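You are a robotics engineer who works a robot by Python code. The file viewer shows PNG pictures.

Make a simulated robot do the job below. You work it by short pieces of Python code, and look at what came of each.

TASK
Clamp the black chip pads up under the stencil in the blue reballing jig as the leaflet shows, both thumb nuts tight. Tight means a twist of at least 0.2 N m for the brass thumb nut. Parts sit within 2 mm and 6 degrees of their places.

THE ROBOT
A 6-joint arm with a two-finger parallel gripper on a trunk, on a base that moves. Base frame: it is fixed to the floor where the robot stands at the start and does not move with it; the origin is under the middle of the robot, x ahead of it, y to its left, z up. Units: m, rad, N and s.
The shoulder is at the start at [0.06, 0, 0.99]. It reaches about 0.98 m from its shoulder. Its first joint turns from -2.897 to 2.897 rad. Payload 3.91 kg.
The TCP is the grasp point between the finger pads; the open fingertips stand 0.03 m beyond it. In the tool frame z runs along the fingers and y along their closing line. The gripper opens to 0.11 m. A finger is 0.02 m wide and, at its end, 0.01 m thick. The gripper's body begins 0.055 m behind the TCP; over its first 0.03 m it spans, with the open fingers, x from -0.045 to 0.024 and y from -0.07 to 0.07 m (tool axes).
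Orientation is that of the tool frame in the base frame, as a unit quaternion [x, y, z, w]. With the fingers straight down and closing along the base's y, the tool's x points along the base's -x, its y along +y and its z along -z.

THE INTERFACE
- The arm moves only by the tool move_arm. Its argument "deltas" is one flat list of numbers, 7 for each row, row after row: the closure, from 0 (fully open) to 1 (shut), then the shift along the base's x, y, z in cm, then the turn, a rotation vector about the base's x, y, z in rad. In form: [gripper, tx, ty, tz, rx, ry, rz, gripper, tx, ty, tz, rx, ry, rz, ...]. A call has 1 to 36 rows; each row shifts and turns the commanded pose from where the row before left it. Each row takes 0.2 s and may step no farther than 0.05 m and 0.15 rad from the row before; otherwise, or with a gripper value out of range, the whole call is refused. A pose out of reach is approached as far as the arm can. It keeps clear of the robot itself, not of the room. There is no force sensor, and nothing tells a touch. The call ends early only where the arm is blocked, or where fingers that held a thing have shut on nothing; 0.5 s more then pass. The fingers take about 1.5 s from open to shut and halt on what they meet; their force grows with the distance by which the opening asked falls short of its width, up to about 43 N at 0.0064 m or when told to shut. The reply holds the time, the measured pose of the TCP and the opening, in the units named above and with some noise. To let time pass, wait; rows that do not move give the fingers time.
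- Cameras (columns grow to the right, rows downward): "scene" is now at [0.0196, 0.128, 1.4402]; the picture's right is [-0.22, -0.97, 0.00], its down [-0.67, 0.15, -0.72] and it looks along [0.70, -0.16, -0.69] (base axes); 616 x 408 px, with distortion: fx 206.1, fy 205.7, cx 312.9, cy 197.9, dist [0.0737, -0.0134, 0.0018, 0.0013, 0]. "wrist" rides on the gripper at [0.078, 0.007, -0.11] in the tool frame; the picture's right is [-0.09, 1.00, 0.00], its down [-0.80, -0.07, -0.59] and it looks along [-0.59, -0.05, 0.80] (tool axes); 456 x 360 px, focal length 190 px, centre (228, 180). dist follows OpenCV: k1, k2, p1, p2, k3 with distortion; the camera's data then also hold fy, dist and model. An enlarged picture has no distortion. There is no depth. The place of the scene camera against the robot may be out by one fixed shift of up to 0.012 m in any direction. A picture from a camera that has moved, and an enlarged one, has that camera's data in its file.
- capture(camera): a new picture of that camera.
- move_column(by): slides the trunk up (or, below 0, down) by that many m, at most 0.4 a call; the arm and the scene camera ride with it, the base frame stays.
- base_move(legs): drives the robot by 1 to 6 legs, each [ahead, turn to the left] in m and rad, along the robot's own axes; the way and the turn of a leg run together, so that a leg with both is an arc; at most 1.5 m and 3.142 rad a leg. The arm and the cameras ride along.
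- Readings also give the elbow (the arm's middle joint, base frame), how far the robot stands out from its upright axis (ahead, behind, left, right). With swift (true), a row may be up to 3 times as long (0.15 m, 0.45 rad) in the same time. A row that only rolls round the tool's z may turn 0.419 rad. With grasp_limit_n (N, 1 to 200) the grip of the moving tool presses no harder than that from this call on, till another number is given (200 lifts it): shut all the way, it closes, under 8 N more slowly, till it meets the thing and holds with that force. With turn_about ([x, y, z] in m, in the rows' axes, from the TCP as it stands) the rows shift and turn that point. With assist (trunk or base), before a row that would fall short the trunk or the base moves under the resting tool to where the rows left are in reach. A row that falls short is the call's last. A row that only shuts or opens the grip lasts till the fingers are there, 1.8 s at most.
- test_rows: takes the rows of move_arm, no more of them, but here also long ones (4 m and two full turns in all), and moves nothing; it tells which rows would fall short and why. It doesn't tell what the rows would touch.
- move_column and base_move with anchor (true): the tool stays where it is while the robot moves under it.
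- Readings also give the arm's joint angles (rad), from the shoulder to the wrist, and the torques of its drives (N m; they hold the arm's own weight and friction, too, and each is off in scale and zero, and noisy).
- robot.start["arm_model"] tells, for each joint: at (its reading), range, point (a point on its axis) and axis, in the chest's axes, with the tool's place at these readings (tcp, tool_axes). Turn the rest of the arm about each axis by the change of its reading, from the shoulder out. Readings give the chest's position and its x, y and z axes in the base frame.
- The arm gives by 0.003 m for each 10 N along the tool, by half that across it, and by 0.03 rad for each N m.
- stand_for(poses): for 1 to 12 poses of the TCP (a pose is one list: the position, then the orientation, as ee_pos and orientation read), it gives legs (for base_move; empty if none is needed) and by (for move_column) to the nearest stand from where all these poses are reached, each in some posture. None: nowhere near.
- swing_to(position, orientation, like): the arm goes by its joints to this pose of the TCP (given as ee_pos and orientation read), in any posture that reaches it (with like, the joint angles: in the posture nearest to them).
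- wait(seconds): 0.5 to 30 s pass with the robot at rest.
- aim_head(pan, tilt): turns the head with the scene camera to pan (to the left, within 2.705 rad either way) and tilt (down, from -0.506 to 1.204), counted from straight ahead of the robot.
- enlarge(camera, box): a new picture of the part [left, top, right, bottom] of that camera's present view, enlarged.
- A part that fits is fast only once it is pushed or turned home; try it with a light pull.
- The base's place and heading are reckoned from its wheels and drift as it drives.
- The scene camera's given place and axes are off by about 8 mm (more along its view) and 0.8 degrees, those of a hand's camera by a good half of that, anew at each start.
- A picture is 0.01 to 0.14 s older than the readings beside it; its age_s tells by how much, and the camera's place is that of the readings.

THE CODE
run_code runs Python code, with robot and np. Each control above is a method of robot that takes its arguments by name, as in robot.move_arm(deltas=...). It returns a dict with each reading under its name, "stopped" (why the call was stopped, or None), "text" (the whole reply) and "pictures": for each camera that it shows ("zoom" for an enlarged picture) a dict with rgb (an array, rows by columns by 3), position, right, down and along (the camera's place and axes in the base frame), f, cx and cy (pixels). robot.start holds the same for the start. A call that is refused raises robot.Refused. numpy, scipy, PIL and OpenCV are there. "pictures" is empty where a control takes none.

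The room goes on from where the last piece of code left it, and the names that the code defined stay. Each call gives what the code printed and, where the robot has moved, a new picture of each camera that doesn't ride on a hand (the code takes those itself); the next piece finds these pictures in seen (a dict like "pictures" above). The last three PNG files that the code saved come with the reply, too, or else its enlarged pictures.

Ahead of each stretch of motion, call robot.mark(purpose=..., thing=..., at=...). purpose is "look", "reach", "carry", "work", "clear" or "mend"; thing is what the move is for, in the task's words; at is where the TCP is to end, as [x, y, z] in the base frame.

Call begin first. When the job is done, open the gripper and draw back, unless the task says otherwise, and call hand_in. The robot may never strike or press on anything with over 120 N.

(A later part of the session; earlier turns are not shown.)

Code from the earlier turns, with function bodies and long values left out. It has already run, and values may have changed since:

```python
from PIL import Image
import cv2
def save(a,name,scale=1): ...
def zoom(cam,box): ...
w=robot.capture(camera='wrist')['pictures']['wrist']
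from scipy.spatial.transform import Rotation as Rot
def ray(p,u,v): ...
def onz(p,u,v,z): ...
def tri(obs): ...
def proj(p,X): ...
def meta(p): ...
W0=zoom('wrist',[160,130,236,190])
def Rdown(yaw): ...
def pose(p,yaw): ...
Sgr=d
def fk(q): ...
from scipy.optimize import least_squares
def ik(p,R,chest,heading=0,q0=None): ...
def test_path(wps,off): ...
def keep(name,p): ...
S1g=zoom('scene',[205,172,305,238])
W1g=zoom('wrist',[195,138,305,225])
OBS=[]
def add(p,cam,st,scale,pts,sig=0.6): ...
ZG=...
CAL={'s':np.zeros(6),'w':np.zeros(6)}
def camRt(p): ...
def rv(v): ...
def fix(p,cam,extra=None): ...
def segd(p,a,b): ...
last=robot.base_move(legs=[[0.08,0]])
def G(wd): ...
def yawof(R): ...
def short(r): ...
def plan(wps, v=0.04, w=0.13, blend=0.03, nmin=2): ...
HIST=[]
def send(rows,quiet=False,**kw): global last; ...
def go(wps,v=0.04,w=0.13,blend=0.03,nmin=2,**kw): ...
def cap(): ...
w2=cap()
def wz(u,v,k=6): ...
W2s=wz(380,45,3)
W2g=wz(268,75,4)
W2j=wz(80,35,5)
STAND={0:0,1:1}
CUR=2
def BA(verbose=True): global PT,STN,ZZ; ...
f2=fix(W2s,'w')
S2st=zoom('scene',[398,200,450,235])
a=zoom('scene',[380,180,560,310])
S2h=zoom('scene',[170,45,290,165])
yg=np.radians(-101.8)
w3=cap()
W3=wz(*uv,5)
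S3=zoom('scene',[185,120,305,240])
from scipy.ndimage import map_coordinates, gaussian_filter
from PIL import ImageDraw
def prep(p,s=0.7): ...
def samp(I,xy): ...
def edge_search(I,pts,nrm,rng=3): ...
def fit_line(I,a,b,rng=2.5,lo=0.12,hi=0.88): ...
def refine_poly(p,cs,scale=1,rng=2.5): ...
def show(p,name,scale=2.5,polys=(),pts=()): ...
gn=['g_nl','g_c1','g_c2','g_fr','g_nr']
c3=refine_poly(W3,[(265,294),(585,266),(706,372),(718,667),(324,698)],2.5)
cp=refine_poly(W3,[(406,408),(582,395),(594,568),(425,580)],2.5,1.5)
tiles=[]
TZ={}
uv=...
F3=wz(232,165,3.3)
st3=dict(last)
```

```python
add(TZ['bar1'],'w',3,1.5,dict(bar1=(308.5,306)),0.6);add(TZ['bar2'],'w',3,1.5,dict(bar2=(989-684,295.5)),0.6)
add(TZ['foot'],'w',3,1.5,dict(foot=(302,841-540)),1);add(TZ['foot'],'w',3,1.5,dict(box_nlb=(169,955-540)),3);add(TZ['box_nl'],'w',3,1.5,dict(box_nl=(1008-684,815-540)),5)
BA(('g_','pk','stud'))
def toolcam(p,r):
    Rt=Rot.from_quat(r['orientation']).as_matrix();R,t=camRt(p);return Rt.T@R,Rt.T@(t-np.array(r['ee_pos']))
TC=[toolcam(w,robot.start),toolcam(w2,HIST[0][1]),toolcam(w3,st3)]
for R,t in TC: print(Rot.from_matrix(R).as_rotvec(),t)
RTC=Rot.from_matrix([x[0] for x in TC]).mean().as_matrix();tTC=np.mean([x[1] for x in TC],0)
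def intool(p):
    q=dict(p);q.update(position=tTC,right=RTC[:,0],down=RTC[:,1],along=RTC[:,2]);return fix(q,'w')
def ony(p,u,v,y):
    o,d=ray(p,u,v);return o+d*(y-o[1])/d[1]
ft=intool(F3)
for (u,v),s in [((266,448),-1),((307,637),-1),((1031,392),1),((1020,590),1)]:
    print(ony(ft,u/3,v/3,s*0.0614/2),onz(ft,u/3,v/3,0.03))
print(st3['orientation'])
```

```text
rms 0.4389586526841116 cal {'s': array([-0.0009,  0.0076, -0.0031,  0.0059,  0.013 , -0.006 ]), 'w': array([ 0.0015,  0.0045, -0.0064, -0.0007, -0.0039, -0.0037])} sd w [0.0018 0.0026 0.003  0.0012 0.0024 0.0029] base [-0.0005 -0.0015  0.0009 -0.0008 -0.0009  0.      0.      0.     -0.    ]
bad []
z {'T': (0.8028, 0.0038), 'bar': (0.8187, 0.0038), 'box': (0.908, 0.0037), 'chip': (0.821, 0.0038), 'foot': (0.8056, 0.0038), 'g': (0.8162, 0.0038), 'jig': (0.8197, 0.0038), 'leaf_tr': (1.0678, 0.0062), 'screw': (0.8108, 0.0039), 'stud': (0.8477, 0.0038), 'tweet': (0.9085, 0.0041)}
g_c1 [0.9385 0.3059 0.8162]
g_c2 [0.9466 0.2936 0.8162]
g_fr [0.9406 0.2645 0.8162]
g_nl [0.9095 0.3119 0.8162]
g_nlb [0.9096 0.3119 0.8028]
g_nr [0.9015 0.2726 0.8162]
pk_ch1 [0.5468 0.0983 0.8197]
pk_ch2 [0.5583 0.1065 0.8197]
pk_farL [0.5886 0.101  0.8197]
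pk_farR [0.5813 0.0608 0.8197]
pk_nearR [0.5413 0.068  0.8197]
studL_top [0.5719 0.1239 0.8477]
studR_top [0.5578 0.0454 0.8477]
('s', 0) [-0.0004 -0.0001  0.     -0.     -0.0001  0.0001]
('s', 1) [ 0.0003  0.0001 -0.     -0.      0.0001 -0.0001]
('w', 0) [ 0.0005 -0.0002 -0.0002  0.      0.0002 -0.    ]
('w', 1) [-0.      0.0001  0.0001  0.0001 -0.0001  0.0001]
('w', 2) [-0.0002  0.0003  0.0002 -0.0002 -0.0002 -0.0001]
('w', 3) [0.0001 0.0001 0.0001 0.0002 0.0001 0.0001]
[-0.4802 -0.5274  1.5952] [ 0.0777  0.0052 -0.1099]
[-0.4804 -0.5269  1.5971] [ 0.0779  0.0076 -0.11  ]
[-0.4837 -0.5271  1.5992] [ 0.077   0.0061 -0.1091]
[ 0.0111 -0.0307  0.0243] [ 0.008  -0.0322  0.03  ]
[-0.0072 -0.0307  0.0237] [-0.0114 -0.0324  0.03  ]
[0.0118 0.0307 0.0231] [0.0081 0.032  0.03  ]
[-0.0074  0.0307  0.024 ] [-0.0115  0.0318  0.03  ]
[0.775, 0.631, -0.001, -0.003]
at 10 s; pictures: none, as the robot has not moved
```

```python
FO=[]
def addf(p,scale,gap,pts,gid):
    for (sx,sy),(u,v) in pts.items(): FO.append(dict(f=p['f'],c=np.array([p['cx'],p['cy']]),uv=np.array([u,v])/scale,sx=sx,sy=sy,gap=gap,gid=gid))
addf(F3,3,0.0614,{(1,-1):(266,447),(-1,-1):(307,637),(1,1):(1031,391),(-1,1):(1020,590)},0)
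addf(W0,2,0.1098,{(1,-1):(6,327),(-1,-1):(82,553)},1);addf(W1g,2.5,0.1098,{(1,1):(1064,94),(-1,1):(1033,290)},1)
for o in FO:
    q=intool(dict(f=o['f'],cx=o['c'][0],cy=o['c'][1]));print(o['gap'],onz(q,*o['uv'],0.03))
SR,STt=0.0015,0.0007
def BA(verbose=True):
    global PT,STN,ZZ,FX
    names=sorted({o['n'] for o in OBS});sts=sorted({(o['cam'],o['st']) for o in OBS})
    for o in OBS: STAND.setdefault(o['st'],CUR)
    nb=max(STAND.values())+1;ng=max(o['gid'] for o in FO)+1
    zg=sorted({ZG.get(n,n) for n in names})
    X0={}
    for n in names:
        ob=[(fix(o['p'],o['cam']),*o['uv']) for o in OBS if o['n']==n]
        X0[n]=PT[n] if n in PT else (tri(ob)[0] if len({(o['cam'],o['st']) for o in OBS if o['n']==n})>1 else onz(*ob[0],0.82))
    j0=12+3*nb
    x0=np.r_[CAL['s'],CAL['w'],np.zeros(3*nb),np.zeros(6*len(sts)),np.concatenate([X0[n][:2] for n in names]),[np.mean([X0[n][2] for n in names if ZG.get(n,n)==g]) for g in zg],np.zeros(4+ng)]
    i0=j0+6*len(sts);i1=i0+2*len(names);i2=i1+len(zg)
    Rs=np.array([camRt(o['p'])[0] for o in OBS]);ts=np.array([camRt(o['p'])[1] for o in OBS])
    ci=np.array([0 if o['cam']=='s' else 1 for o in OBS]);si=np.array([sts.index((o['cam'],o['st'])) for o in OBS]);bi=np.array([STAND[o['st']] for o in OBS])
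    ni=np.array([names.index(o['n']) for o in OBS]);zi=np.array([zg.index(ZG.get(n,n)) for n in names])
    F=np.array([o['p']['f'] for o in OBS]);C=np.array([[o['p']['cx'],o['p']['cy']] for o in OBS]);UV=np.array([o['uv'] for o in OBS]);SG=np.array([o['sig'] for o in OBS])
    bs=np.tile([0.002,0.002,0.003],(nb,1));bs[CUR]=1e-5
    fo={k:np.array([o[k] for o in FO]) for k in FO[0]}
    def pts(x): return np.c_[x[i0:i1].reshape(-1,2),x[i1:i2][zi]]
    def f(x):
        cal=x[:12].reshape(2,6);st=x[j0:i0].reshape(-1,6);B=x[12:j0].reshape(-1,3)
        t=ts+np.einsum('nij,nj->ni',Rs,cal[ci,3:])+st[si,3:]
        R=Rot.from_rotvec(st[:,:3]).as_matrix()[si]@Rs@Rot.from_rotvec(cal[:,:3]).as_matrix()[ci]
        P=pts(x)[ni];b=B[bi];P=P+np.c_[b[:,0]-b[:,2]*P[:,1],b[:,1]+b[:,2]*P[:,0],0*b[:,0]]
        c=np.einsum('nji,nj->ni',R,P-t)
        e=(C+F[:,None]*c[:,:2]/c[:,2:]-UV)/SG[:,None]
        a=x[i2:];Pf=np.c_[fo['sx']*(0.0098+a[0])+a[2],fo['sy']*((fo['gap']+a[4:][fo['gid']])/2+a[1]),0.03+a[3]+0*fo['gap']]
        c=(Pf-tTC-RTC@cal[1,3:])@(RTC@rv(cal[1,:3]));ef=(fo['c']+fo['f'][:,None]*c[:,:2]/c[:,2:]-fo['uv'])/1.2
        return np.r_[e.ravel(),ef.ravel(),cal[0,:3]/0.009,cal[0,3:]/0.008,cal[1,:3]/0.005,cal[1,3:]/0.003,(B/bs).ravel(),(st[:,:3]/SR).ravel(),(st[:,3:]/STt).ravel(),a[:4]/[0.0005,0.001,0.0005,0.0005],a[4:]/0.0002]
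    s=least_squares(f,x0,x_scale=0.001,loss='soft_l1',f_scale=2)
    x=s.x;CAL['s']=x[:6].copy();CAL['w']=x[6:12].copy();PT=dict(zip(names,pts(x)));STN=dict(zip(sts,x[j0:i0].reshape(-1,6)));FX=x[i2:]
    sd=np.sqrt(np.diag(np.linalg.pinv(s.jac.T@s.jac)))
    e=s.fun[:2*len(OBS)].reshape(-1,2)
    print('rms',np.sqrt((e**2).mean()),'cal',CAL,'sd w',sd[6:12],'base',x[12:j0],'fing',FX)
    print('bad',[(o['n'],o['cam'],o['st'],ee.round(1)) for o,ee in zip(OBS,e) if np.abs(ee).max()>2.5])
    ZZ={g:(round(float(x[i1+i]),4),round(float(sd[i1+i]),4)) for i,g in enumerate(zg)};print('z',ZZ)
    if verbose:
        for n in names:
            if verbose is True or n.startswith(verbose): print(n,PT[n])
        for k in list(STN)[-6:]: print(k,STN[k])
tTC=np.array([0.0777,0.0066,-0.1098])
BA(('g_','pk','stud','box'))
```

```text
0.0614 [ 0.0081 -0.0322  0.03  ]
0.0614 [-0.0114 -0.0324  0.03  ]
0.0614 [0.0082 0.032  0.03  ]
0.0614 [-0.0115  0.0318  0.03  ]
0.1098 [ 0.0081 -0.0573  0.03  ]
0.1098 [-0.0114 -0.0572  0.03  ]
0.1098 [0.0084 0.0568 0.03  ]
0.1098 [-0.0098  0.0567  0.03  ]
rms 0.4288671353664548 cal {'s': array([-0.0014,  0.0089, -0.0007,  0.0048,  0.0154, -0.0028]), 'w': array([ 0.0024,  0.0037, -0.0034, -0.0009, -0.0052, -0.0001])} sd w [0.0019 0.002  0.0017 0.0004 0.0006 0.0012] base [-0.0001 -0.0017  0.0007 -0.0005 -0.0006 -0.0002  0.      0.     -0.    ] fing [-0.0004  0.0006  0.     -0.0001 -0.      0.    ]
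bad []
z {'T': (0.7992, 0.0015), 'bar': (0.8152, 0.0014), 'box': (0.9044, 0.0014), 'chip': (0.8174, 0.0015), 'foot': (0.8021, 0.0015), 'g': (0.8126, 0.0015), 'jig': (0.8161, 0.0014), 'leaf_tr': (1.0631, 0.0053), 'screw': (0.8071, 0.0015), 'stud': (0.8441, 0.0014), 'tweet': (0.9048, 0.0022)}
box_fl [0.9296 0.2271 0.9044]
box_fr [0.901  0.0697 0.9044]
box_nl [0.7198 0.2638 0.9044]
box_nlb [0.7196 0.2634 0.7992]
box_nr [0.6912 0.1075 0.9044]
box_nrb [0.6916 0.1078 0.7992]
g_c1 [0.9386 0.3051 0.8126]
g_c2 [0.9466 0.2928 0.8126]
g_fr [0.9405 0.2636 0.8126]
g_nl [0.9096 0.3111 0.8126]
g_nlb [0.9097 0.3111 0.7992]
g_nr [0.9014 0.2718 0.8126]
pk_ch1 [0.5466 0.0986 0.8161]
pk_ch2 [0.5581 0.1068 0.8161]
pk_farL [0.5884 0.1012 0.8161]
pk_farR [0.5811 0.0611 0.8161]
pk_nearR [0.5411 0.0684 0.8161]
studL_top [0.5718 0.1241 0.8441]
studR_top [0.5575 0.0457 0.8441]
('s', 0) [-0.0006 -0.0002  0.     -0.     -0.0001  0.0001]
('s', 1) [ 0.0004  0.0002 -0.0002 -0.0001  0.0001 -0.0001]
('w', 0) [ 0.001  -0.0004 -0.0006  0.      0.0003 -0.    ]
('w', 1) [0.0003 0.0004 0.0002 0.0001 0.     0.0002]
('w', 2) [-0.0006  0.0008  0.0005 -0.0006 -0.0003 -0.0003]
('w', 3) [0.0001 0.0004 0.0007 0.0005 0.     0.0002]
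at 10 s; pictures: none, as the robot has not moved
```

```python
def onx(p,u,v,x):
    o,d=ray(p,u,v);return o+d*(x-o[0])/d[0]
ft=intool(F3)
for u,v in [(1031,391),(1110,381),(1165,410),(1200,480),(1222,552),(1240,566),(1310,572),(1366,685),(266,447),(190,449),(140,475),(100,570),(85,640),(2,662)]:
    q=onx(ft,u/3,v/3,0.0094);print((u,v),'thick %.4f above tip %.4f'%(abs(q[1])-0.0307,0.03-q[2]))
def fixs(p,cam,st): return fix(p,cam,STN[(cam,st)])
def zabove(p,u,v,xy):
    o,d=ray(p,u,v);t=(np.array(xy[:2])-o[:2])@d[:2]/(d[:2]@d[:2]);return o+t*d
fj=fixs(W2j,'w',2)
print('pocket floor',zabove(fj,357/2.5,331/2.5,PT['pk_nearR']),zabove(fj,466/2.5,173/2.5,PT['pk_ch1']))
print('stud dia',np.linalg.norm(onz(fj,330/2.5,525/2.5,0.83)-onz(fj,330/2.5,571/2.5,0.83)), 'thread start',zabove(fj,308/2.5,548/2.5,PT['studR_top']))
fh=fixs(W3,'w',3);Q=np.array([onz(fh,*c,ZZ['g'][0]) for c in cp]);print(Q,np.linalg.norm(Q-np.roll(Q,1,0),axis=1),Q.mean(0))
Q=np.array([onz(fh,*c,ZZ['g'][0]) for c in c3]);print(Q,np.linalg.norm(Q-np.roll(Q,1,0),axis=1))
```

```text
(1031, 391) thick 0.0007 above tip 0.0002
(1110, 381) thick 0.0071 above tip -0.0005
(1165, 410) thick 0.0103 above tip 0.0050
(1200, 480) thick 0.0104 above tip 0.0160
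(1222, 552) thick 0.0096 above tip 0.0258
(1240, 566) thick 0.0104 above tip 0.0277
(1310, 572) thick 0.0147 above tip 0.0290
(1366, 685) thick 0.0145 above tip 0.0420
(266, 447) thick 0.0005 above tip -0.0000
(190, 449) thick 0.0070 above tip -0.0007
(140, 475) thick 0.0103 above tip 0.0032
(100, 570) thick 0.0103 above tip 0.0175
(85, 640) thick 0.0091 above tip 0.0268
(2, 662) thick 0.0146 above tip 0.0289
pocket floor [0.5418 0.0676 0.8089] [0.5467 0.0985 0.8083]
stud dia 0.0064523089354872635 thread start [0.5576 0.0456 0.8328]
[[0.919  0.2972 0.8126]
 [0.935  0.2939 0.8126]
 [0.9315 0.2774 0.8126]
 [0.9154 0.281  0.8126]] [0.0165 0.0163 0.0168 0.0165] [0.9253 0.2874 0.8126]
[[0.9096 0.3111 0.8126]
 [0.9386 0.305  0.8126]
 [0.9466 0.2927 0.8126]
 [0.9406 0.2636 0.8126]
 [0.9014 0.2719 0.8126]] [0.0401 0.0296 0.0147 0.0298 0.04  ]
at 10 s; pictures: none, as the robot has not moved
```

```python
robot.mark(purpose='reach',thing='green chip holder',at=[0.9251,0.2874,0.838])
r=go([([0.9248,0.2878,0.89],np.radians(-101.85),G(0.054)),([0.9248,0.2878,0.8395],None,None)],v=0.025)
w4=cap();st4=dict(last)
uv=proj(fix(w4,'w'),[0.925,0.2874,0.8126])[0];W4=wz(*uv,3.6);save(W4['rgb'],'b.png',2.5)
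pr=proj(fix(W4,'w'),[PT[n] for n in gn]);show(W4,'b.png',2.5,[pr])
S4=zoom('scene',[195,140,295,240]);save(S4['rgb'],'c.png',2)
```

```text
t=11.6 stop=None pos=[0.9251, 0.287, 0.8433] cmd=[0.9248 0.2878 0.8395] ypr=[-101.86    0.11    0.23] cmdyaw=-101.85 gap=0.0534 q=[-0.415, 1.131, 0.0, 0.981, -0.002, 1.025, 2.194] tau=[-0.87, -24.26, 0.2, -5.5, 0.13, 0.28, 0.08] chest=[0.2101, -0.001, 1.0695]
at 12 s; pictures: scene, b.png, c.png
```

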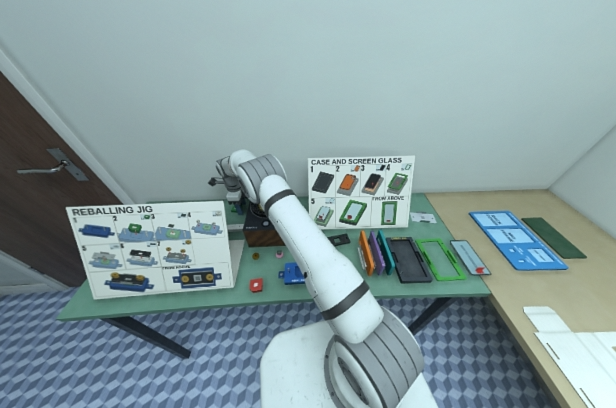

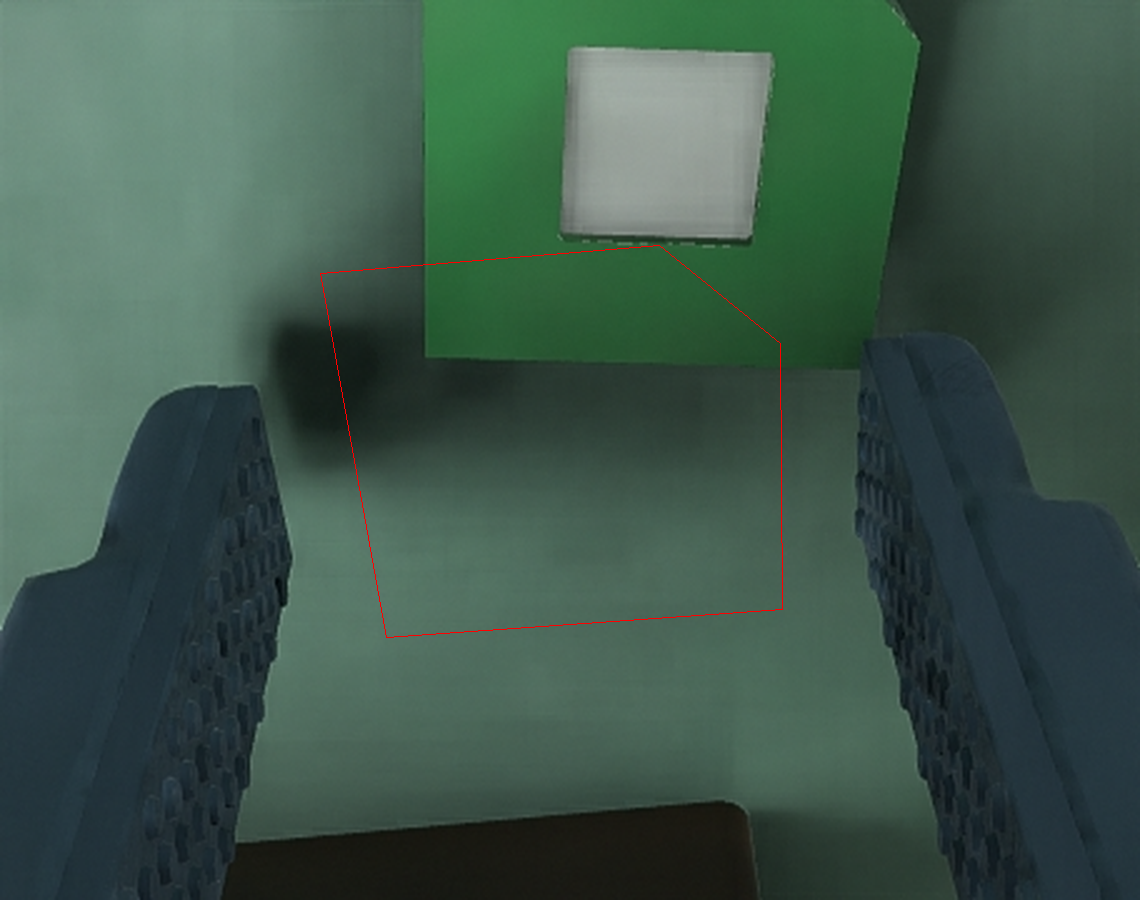

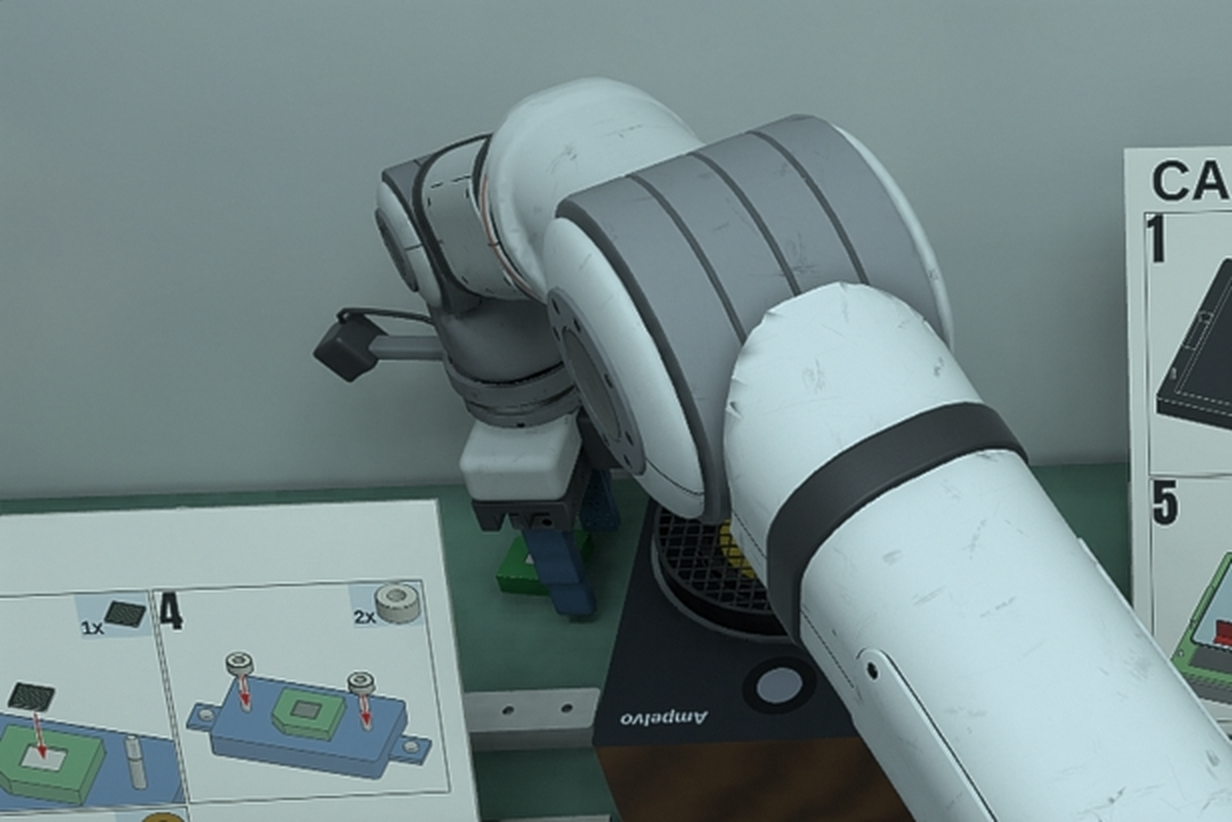

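```python
W4=wz(240,110,3.2);show(W4,'b.png',2.5,[proj(fix(W4,'w'),[PT[n] for n in gn])])
show(w4,'a.png',2.5,pts=proj(fix(w4,'w'),[PT['bar1'],PT['bar2'],PT['foot'],PT['box_nlb'],np.r_[PT['box_fl'][:2],0.7992]]))
```

```text
at 12 s; pictures: b.png, a.png
```

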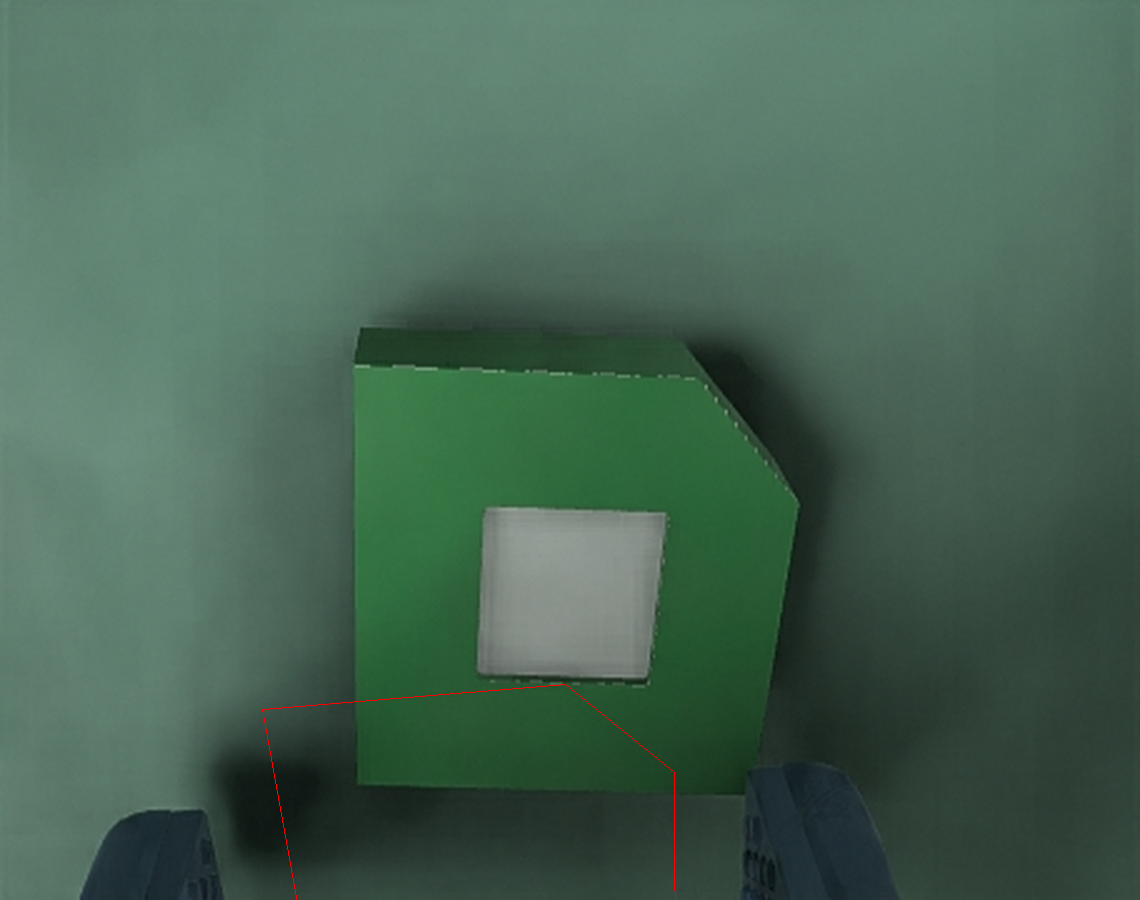

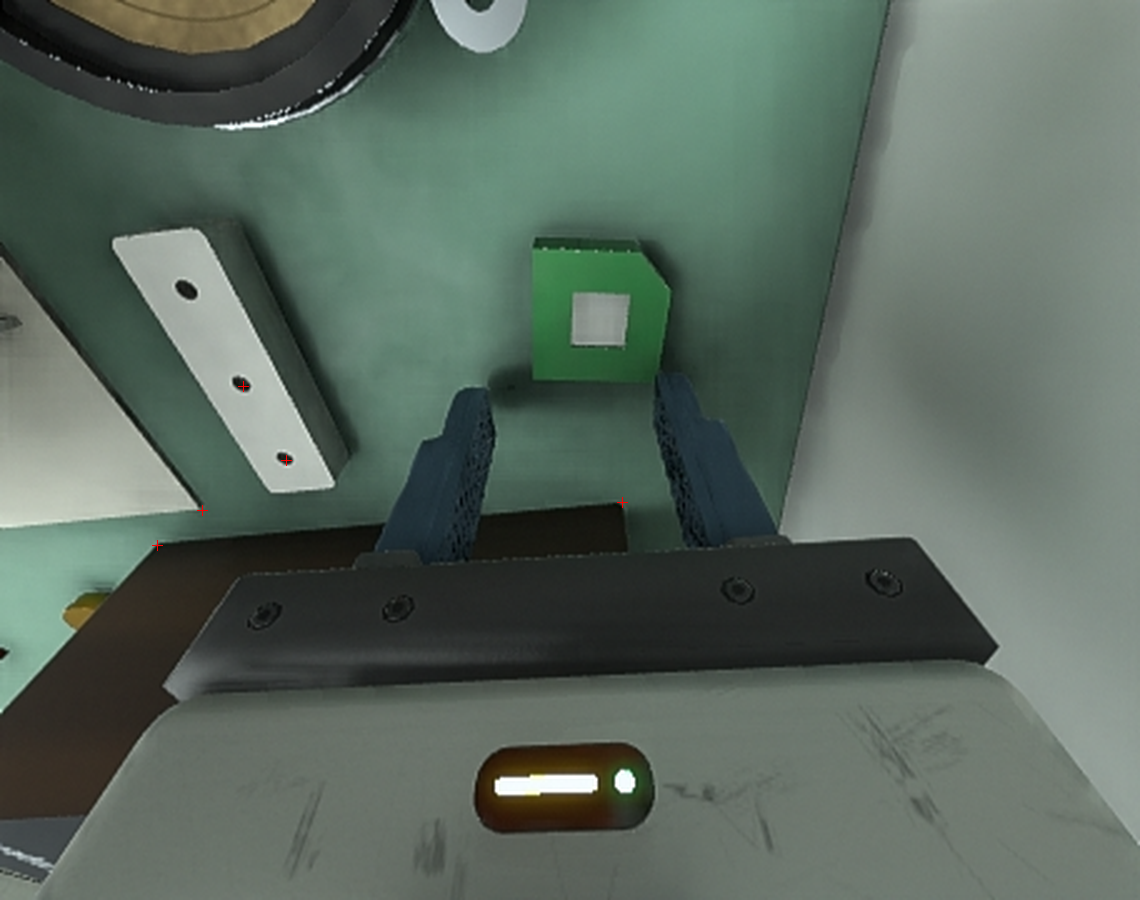

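```python
c4=refine_poly(W4,[(355,365),(698,378),(799,503),(754,795),(357,785)],2.5)
fh=fix(W4,'w');Q=np.array([onz(fh,*c,0.8126) for c in c4]);print(Q,np.linalg.norm(Q-np.roll(Q,1,0),axis=1))
def rigid2(model,Q):
    A=model-model.mean(0);B=Q[:,:2]-Q[:,:2].mean(0)
    th=np.arctan2((A[:,0]*B[:,1]-A[:,1]*B[:,0]).sum(),(A*B).sum());R=np.array([[np.cos(th),-np.sin(th)],[np.sin(th),np.cos(th)]])
    sc_=((A@R.T)*B).sum()/(A*A).sum()
    return Q[:,:2].mean(0)-sc_*R@model.mean(0),th,sc_,np.abs(sc_*A@R.T-B).max()
HM=np.array([[-20,20],[9.65,20],[20,9.65],[20,-20],[-20,-20]])/1000
c,th,s_,e=rigid2(HM,Q);print(c,np.degrees(th),s_,e)
Qt=np.array([onz(intool(W4),*cc,0.03) for cc in c4]);print(Qt,np.linalg.norm(Qt-np.roll(Qt,1,0),axis=1))
f4=fix(w4,'w');E=[onz(f4,u/2.5,v/2.5,0.7992) for u,v in [(888,0),(783,515)]];print(E)
dE=(E[0]-E[1])[:2];dE/=np.linalg.norm(dE);nE=np.array([dE[1],-dE[0]]);print(nE,np.degrees(np.arctan2(nE[1],nE[0])),'edge',E[0][:2]@nE,'dist',(E[0][:2]-c)@nE)
a=wz(340,150,2.2);save(a['rgb'],'a.png',2.5)
for u,v in [(915,538),(997,647),(240,576),(166,688)]: print(onx(intool(w4),u/2.5,v/2.5,0.022),onz(intool(w4),u/2.5,v/2.5,-0.055))
```

```text
[[0.9287 0.3386 0.8126]
 [0.9564 0.3292 0.8126]
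 [0.9633 0.3163 0.8126]
 [0.9536 0.2879 0.8126]
 [0.9156 0.3007 0.8126]] [0.0401 0.0293 0.0146 0.03   0.0402]
[0.9411 0.3133] -18.62637466856722 1.0015968403963706 0.00022298550326941072
[[ 0.0506 -0.0066  0.03  ]
 [ 0.0471  0.0223  0.03  ]
 [ 0.036   0.0316  0.03  ]
 [ 0.0063  0.0279  0.03  ]
 [ 0.0109 -0.0117  0.03  ]] [0.04   0.0291 0.0145 0.0298 0.0399]
[array([1.0245, 0.3638, 0.7992]), array([0.9957, 0.1994, 0.7992])]
[ 0.985  -0.1726] -9.940250944758183 edge 0.946322886165818 dist 0.07345648925806333
[ 0.022   0.0558 -0.0546] [ 0.0224  0.0555 -0.055 ]
[ 0.022   0.0553 -0.0732] [-0.0105  0.082  -0.055 ]
[ 0.022  -0.055  -0.0546] [ 0.0225 -0.0546 -0.055 ]
[ 0.022  -0.0545 -0.0737] [-0.0119 -0.0887 -0.055 ]
at 12 s; pictures: a.png
```

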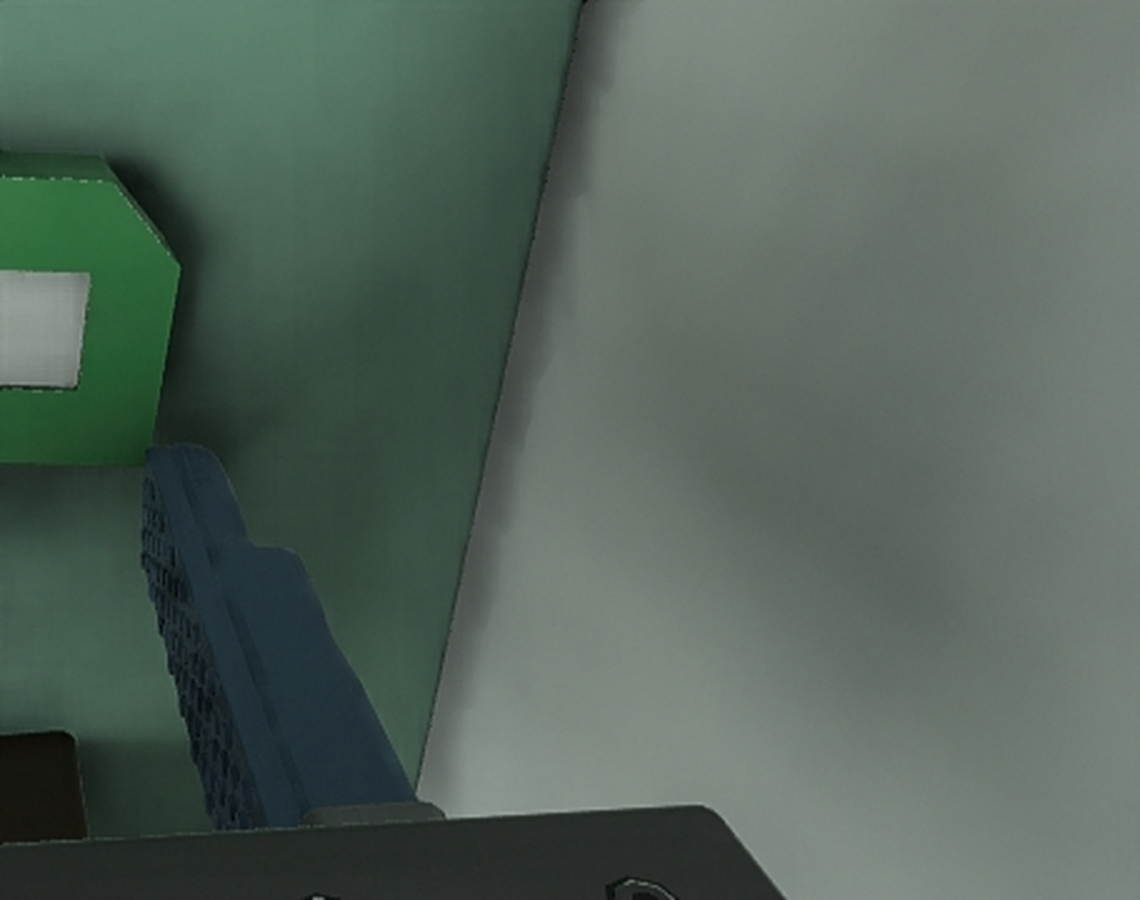

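```python
def armpts(q,chest,heading=0):
    Rh=Rot.from_rotvec([0,0,heading]).as_matrix();return (Rh@fk(q)[2].T).T+np.array(chest)
def circ(c,ax,r,n=36):
    ax=ax/np.linalg.norm(ax);a=np.cross(ax,[0.01,0.02,1]);a/=np.linalg.norm(a);b=np.cross(ax,a);t=np.linspace(0,2*np.pi,n,endpoint=False)
    return c+r*(np.cos(t)[:,None]*a+np.sin(t)[:,None]*b)
A=armpts(robot.start['joint angles'],robot.start['chest position']);ax=(A[4]-A[5])/np.linalg.norm(A[4]-A[5])
show(Sgr,'a.png',2,[proj(fix(Sgr,'s'),circ(A[5]+s*ax,ax,0.05)) for s in (0,0.05,0.1,0.15,0.2)])
h=HIST[0][1];A=armpts(h['joint angles'],h['chest position']);ax=(A[4]-A[5])/np.linalg.norm(A[4]-A[5])
show(S2h,'b.png',2,[proj(fix(S2h,'s'),circ(A[5]+s*ax,ax,0.05)) for s in (0,0.1,0.15,0.2,0.25,0.3)])
for zc in (1.07,1.13,1.18):
  for p in ([0.925,0.2874,0.843],[0.9411,0.3133,0.838]):
    q,e,A=ik(p,Rdown(np.radians(-108)),np.array([0.21,0,zc]));ax=(A[4]-A[5])/np.linalg.norm(A[4]-A[5])
    d=PT['leaf_tr']-A[5];print(zc,p,q,'along',d@ax,'perp',d-ax*(d@ax),np.linalg.norm(d-ax*(d@ax)))
print(PT['leaf_tr'],tri([(fix(S4,'s'),437/2,499/2),(fix(S1g,'s'),245/2,157/2),(fix(W1g,'w'),940/2.5,713/2.5)]))
```

```text
1.07 [0.925, 0.2874, 0.843] [-0.4136  1.1335  0.      0.9761 -0.      1.0321  2.2985] along 0.17044643450705663 perp [-0.0723  0.057  -0.0724] 0.11709708184493077
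1.07 [0.9411, 0.3133, 0.838] [-0.4369  1.2338  0.      0.7784 -0.      1.1295  2.3218] along 0.20132323085460813 perp [-0.0574  0.0493 -0.0659] 0.1003668605656901
1.13 [0.925, 0.2874, 0.843] [-0.4136  1.2314  0.      0.9459 -0.      0.9645  2.2985] along 0.16436120126195145 perp [-0.0826  0.0525 -0.0786] 0.12549545461611547
1.13 [0.9411, 0.3133, 0.838] [-0.4369  1.335   0.      0.7353 -0.      1.0715  2.3218] along 0.1967574773019547 perp [-0.0658  0.0454 -0.0742] 0.10904610481600154
1.18 [0.925, 0.2874, 0.843] [-0.4136  1.3257  0.      0.8916  0.      0.9245  2.2985] along 0.16040052395818047 perp [-0.089   0.0496 -0.0815] 0.13051967467173978
1.18 [0.9411, 0.3133, 0.838] [-0.4369  1.4385  0.      0.657   0.      1.0463  2.3218] along 0.1945646666547232 perp [-0.0698  0.0435 -0.0774] 0.11291212657636343
[0.7188 0.2856 1.0631] (array([0.7171, 0.2841, 1.0644]), [0.00035020938232219434, 0.00017535188876186081, 0.00019294256693210902])
at 12 s; pictures: a.png, b.png
```

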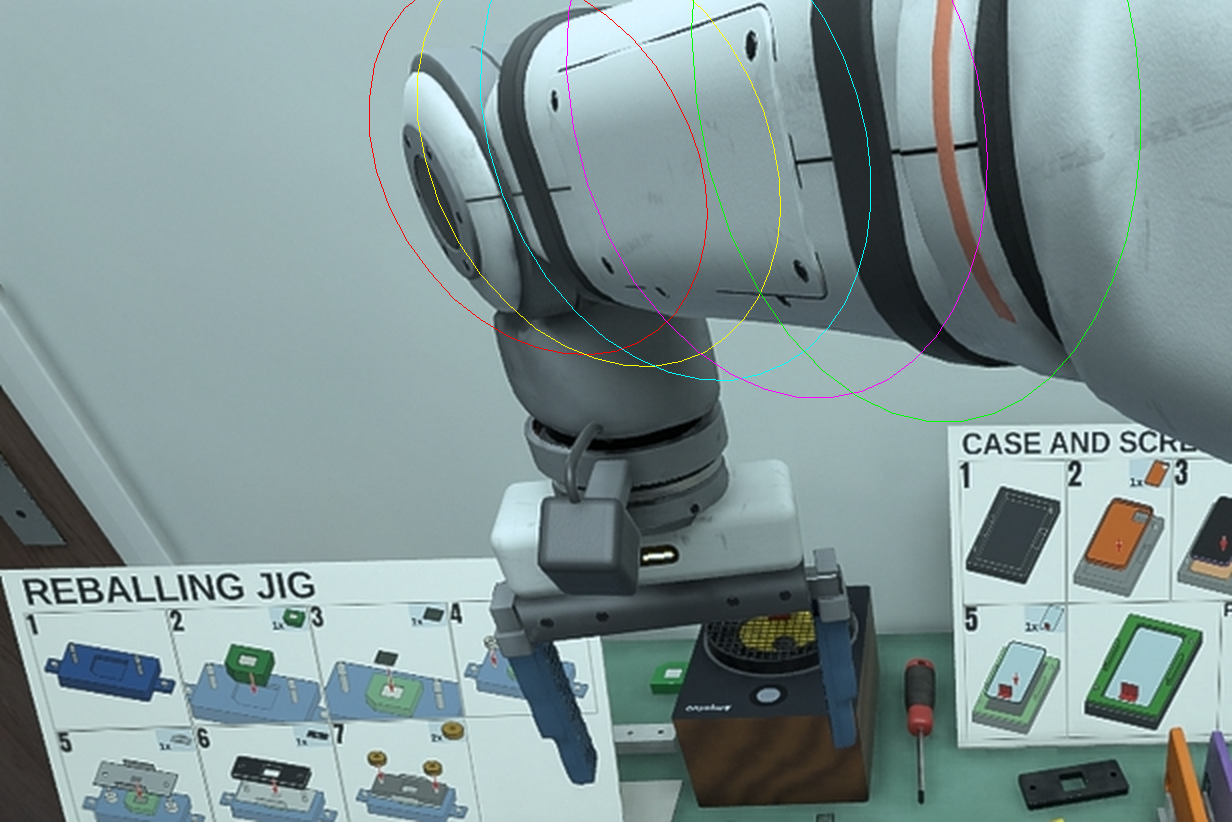

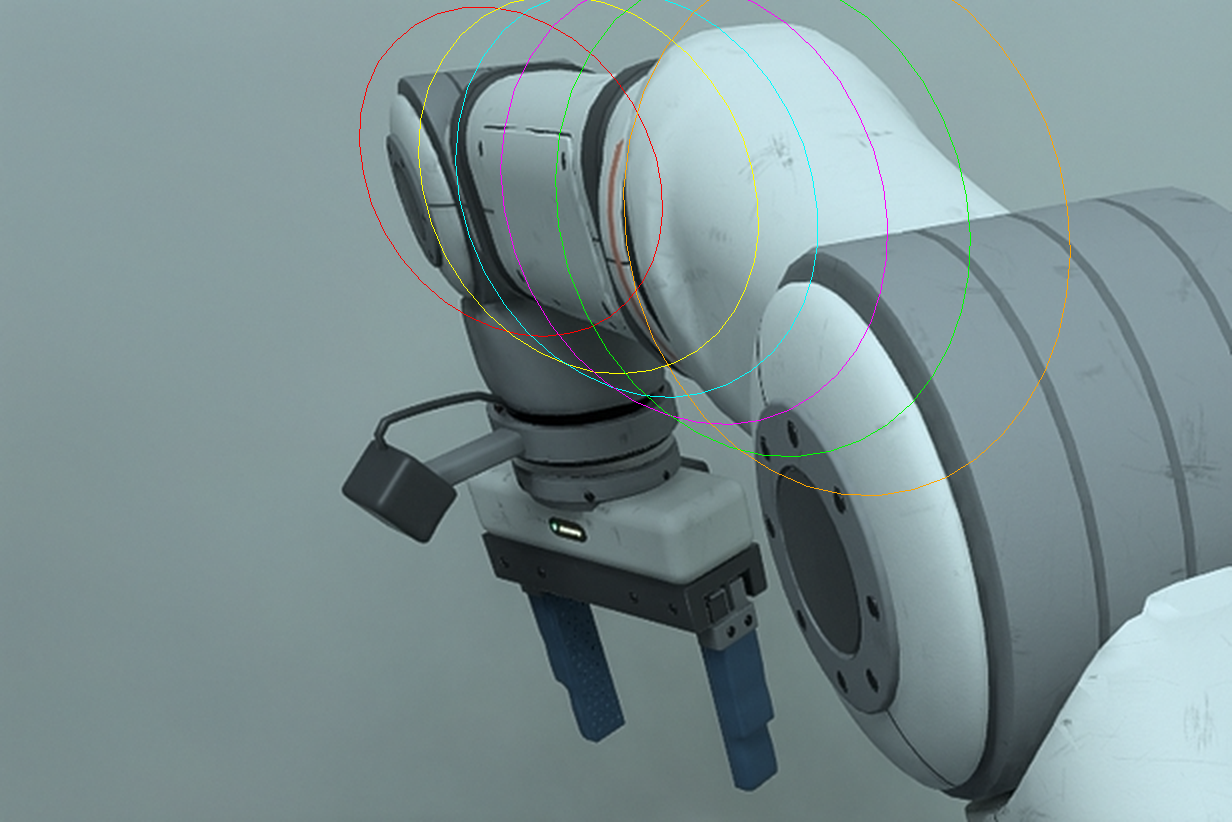

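```python
robot.mark(purpose='mend',thing='green chip holder',at=[0.9411,0.3133,0.838])
r=go([([0.9248,0.2878,0.856],None,None),([0.9410,0.3132,0.856],np.radians(-108.6),G(0.055)),([0.9410,0.3132,0.848],None,None)],v=0.015,blend=0.006)
def look(X,k=4):
    wv=cap();uv=proj(fix(wv,'w'),X)[0];return wz(*uv,k)
def R2(th): return np.array([[np.cos(th),-np.sin(th)],[np.sin(th),np.cos(th)]])
def place2(model,c,th,z): return np.c_[model@R2(th).T+np.array(c)[:2],np.full(len(model),z)]
W5=look([*c,0.8126],3.6);pr=proj(fix(W5,'w'),place2(HM,c,th,0.8126));show(W5,'a.png',2.5,[pr])
```

```text
t=13.3 stop=None pos=[0.9414, 0.3132, 0.849] cmd=[0.941  0.3132 0.848 ] ypr=[-108.55   -0.09   -0.07] cmdyaw=-108.60 gap=0.0534 q=[-0.438, 1.216, 0.0, 0.782, 0.0, 1.143, 2.332] tau=[0.24, -31.53, 0.21, -8.9, -0.04, -0.06, 0.04] chest=[0.2123, -0.0006, 1.0706]
at 13 s; pictures: scene, a.png
```

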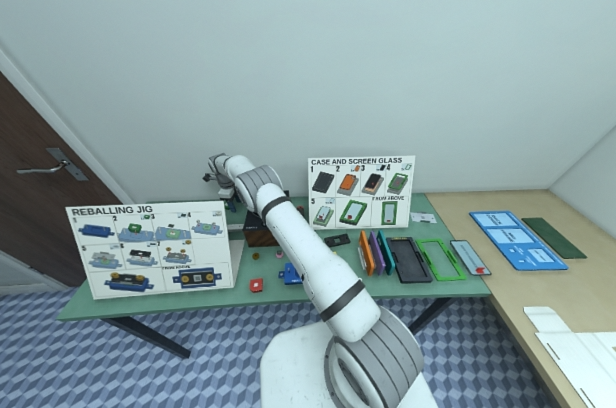

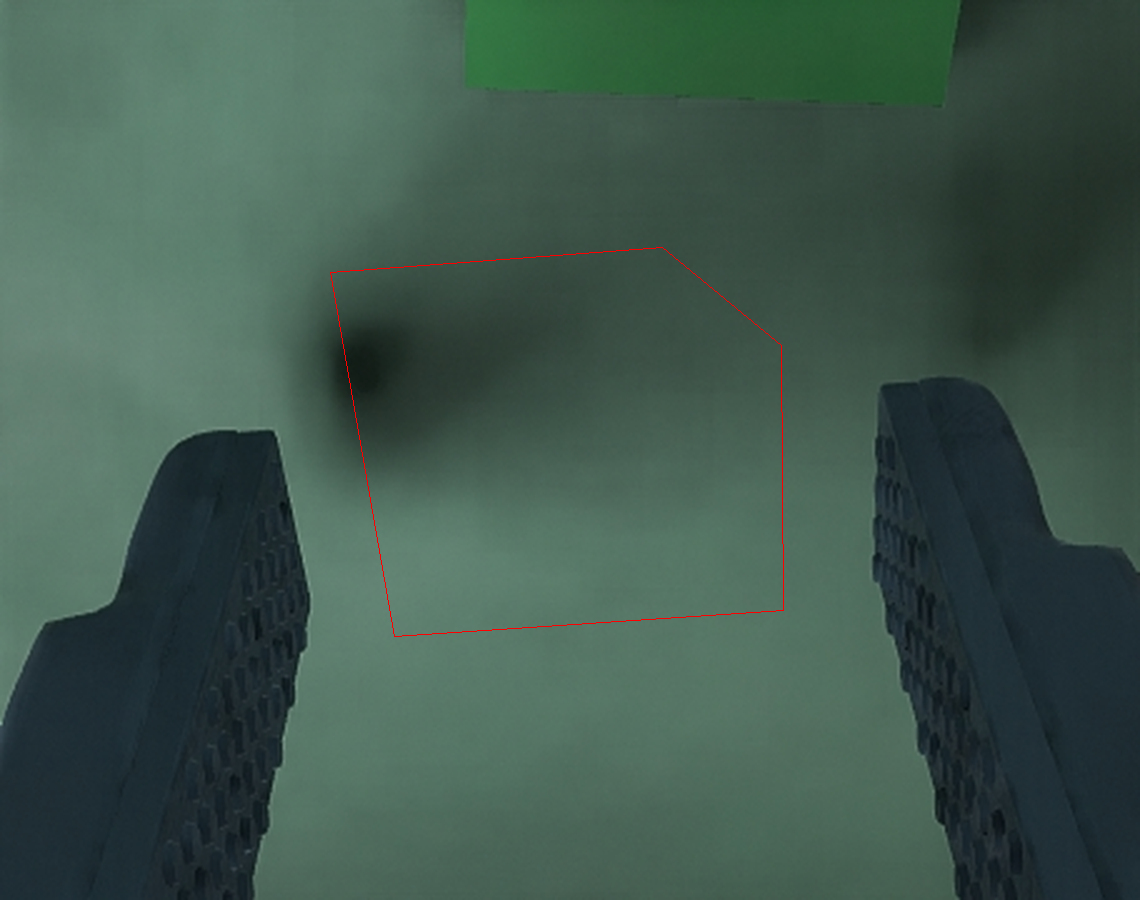

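```python
import time
w5=cap();save(w5['rgb'],'a.png',2.5)
W5a=wz(245,95,3.2);time.sleep(1.0);W5b=wz(245,95,3.2)
save(W5a['rgb'],'b.png',2.5);save(W5b['rgb'],'c.png',2.5)
print(last['text'])
```

```text
time_s: 13.3
ee_pos: [0.9414, 0.3132, 0.849]
orientation: [0.812, 0.584, -0.001, 0.0]
finger_gap: 0.0534
joint angles: [-0.438, 1.216, 0.0, 0.782, 0.0, 1.143, 2.332]
joint torques: [0.24, -31.53, 0.21, -8.9, -0.04, -0.06, 0.04]
elbow: [0.6211, 0.162, 1.1722]
joints allow a turn about the tool's z of: [0.524, -5.236]
trunk travel left (down, up): [-0.495, 0.115]
robot x, y, heading: [0.2123, -0.0025, 0.0]
stands out: [0.792, 0.26, 0.412, 0.263]
chest position: [0.2123, -0.0006, 1.0706]
chest axes: [[1.0, 0.0, -0.0002], [0.0, 1.0, 0.0], [0.0002, 0.0, 1.0]]
head pan, tilt: [-0.225, 0.763]
at 13 s; pictures: a.png, b.png, c.png
```

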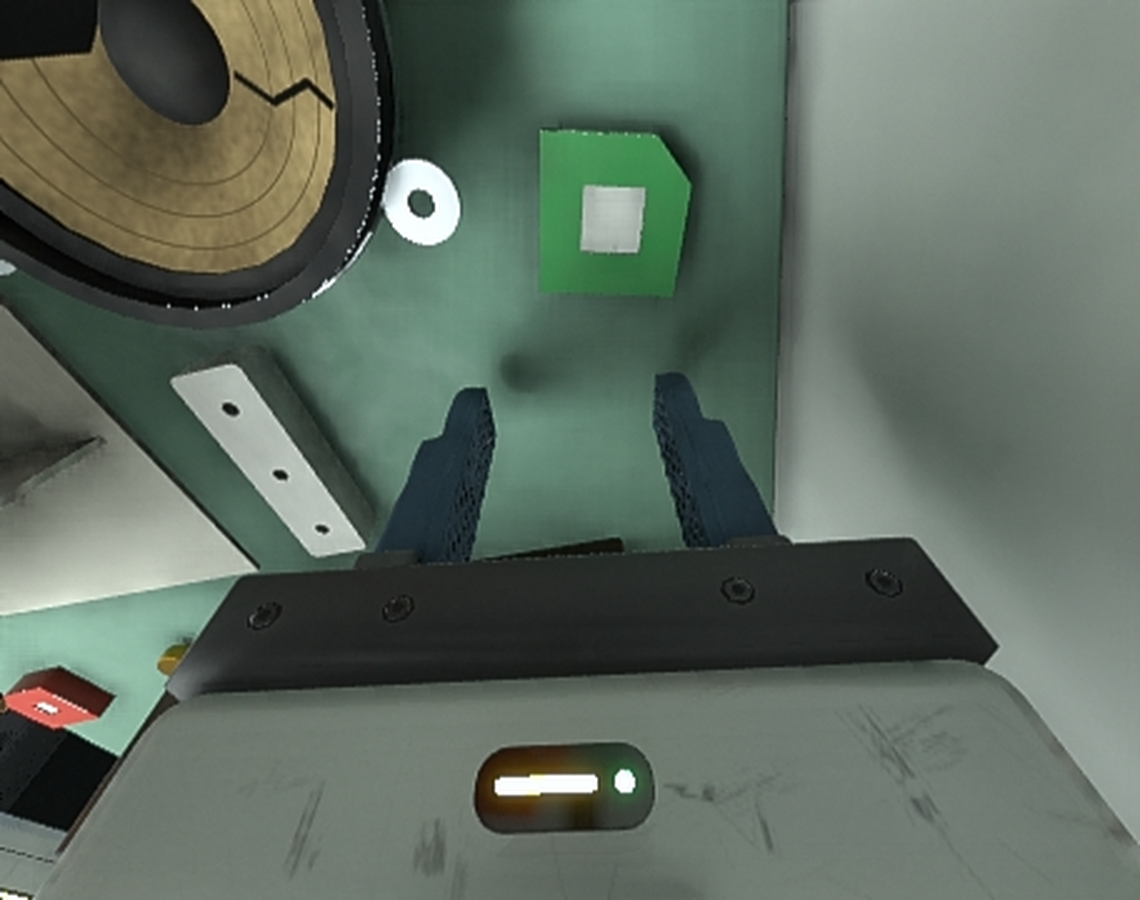

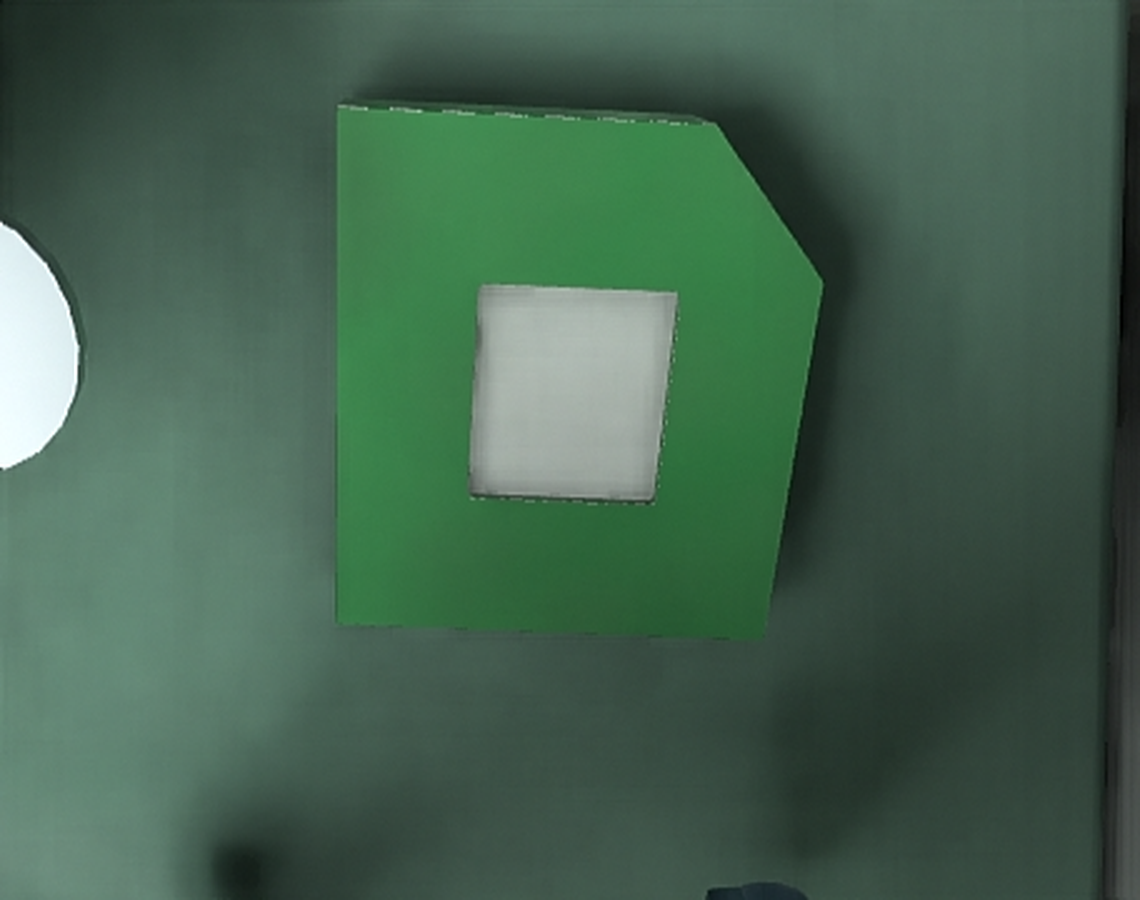

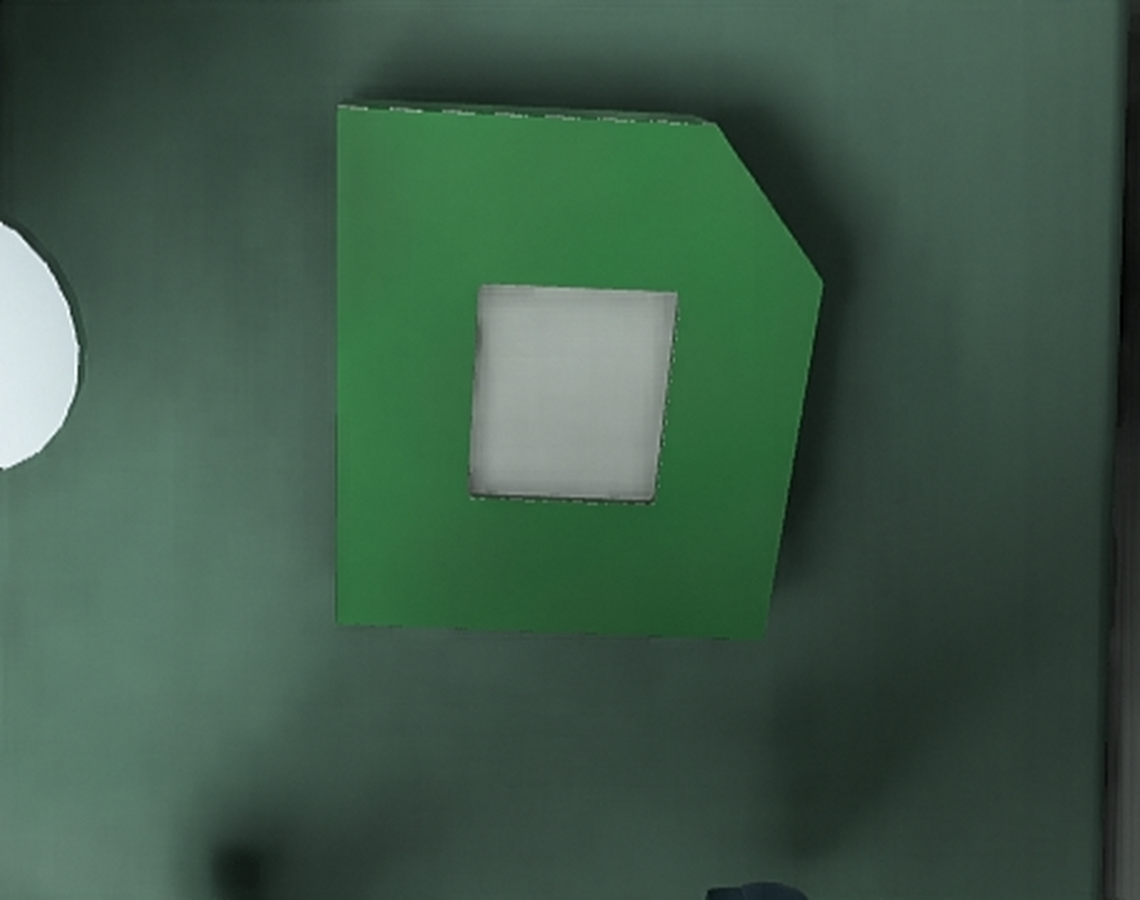

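```python
c5=refine_poly(W5b,[(338,103),(716,123),(823,283),(766,639),(336,624)],2.5)
fh=fix(W5b,'w');Q=np.array([onz(fh,*c,0.8126) for c in c5]);c,th,s_,e=rigid2(HM,Q);print(c,np.degrees(th),s_,e,'edge dist',0.9463-c@nE)
last=robot.wait(seconds=1.0);print(short(last))
W5c=wz(245,95,3.2);save(W5c['rgb'],'a.png',2.5)
c5=refine_poly(W5c,c5);fh=fix(W5c,'w');Q=np.array([onz(fh,*c,0.8126) for c in c5]);c,th,s_,e=rigid2(HM,Q);print(c,np.degrees(th),s_,e,'edge dist',0.9463-c@nE)
print('lug',tri([(fix(w5,'w'),421/2.5,203/2.5),(fix(w3,'w'),503/2.5,38/2.5),(fix(W2s,'w'),150/2.5,471/2.5)]))
print('dome',tri([(fix(w5,'w'),165/2.5,55/2.5),(fix(W2s,'w'),214/2.5,192/2.5)]))
print('lug2',onz(fix(W2s,'w'),507/2.5,49/2.5,0.85))
```

```text
[0.9733 0.3583] -25.14933443950974 1.0018070484263455 0.0005613635444989117 edge dist 0.04944800203002131
t=14.3 stop=None pos=[0.9415, 0.3132, 0.849] cmd=[0.941  0.3132 0.848 ] ypr=[-108.55   -0.09   -0.07] cmdyaw=-108.60 gap=0.0534 q=[-0.438, 1.216, 0.0, 0.784, 0.0, 1.143, 2.332] tau=[0.22, -31.19, 0.13, -9.44, -0.12, 0.03, 0.07] chest=[0.2124, -0.0005, 1.0706]
[0.9734 0.3584] -25.134403674849988 1.0009244120665963 0.000769070289697929 edge dist 0.049412290582195206
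lug (array([0.9376, 0.3842, 0.8454]), [0.000439346233124127, 0.0004023290725545483, 0.000298189682311642])
dome (array([0.9009, 0.4272, 0.8305]), [0.0005510484062939254, 0.000551048406293821])
lug2 [0.9184 0.4789 0.85  ]
at 14 s; pictures: scene, a.png
```

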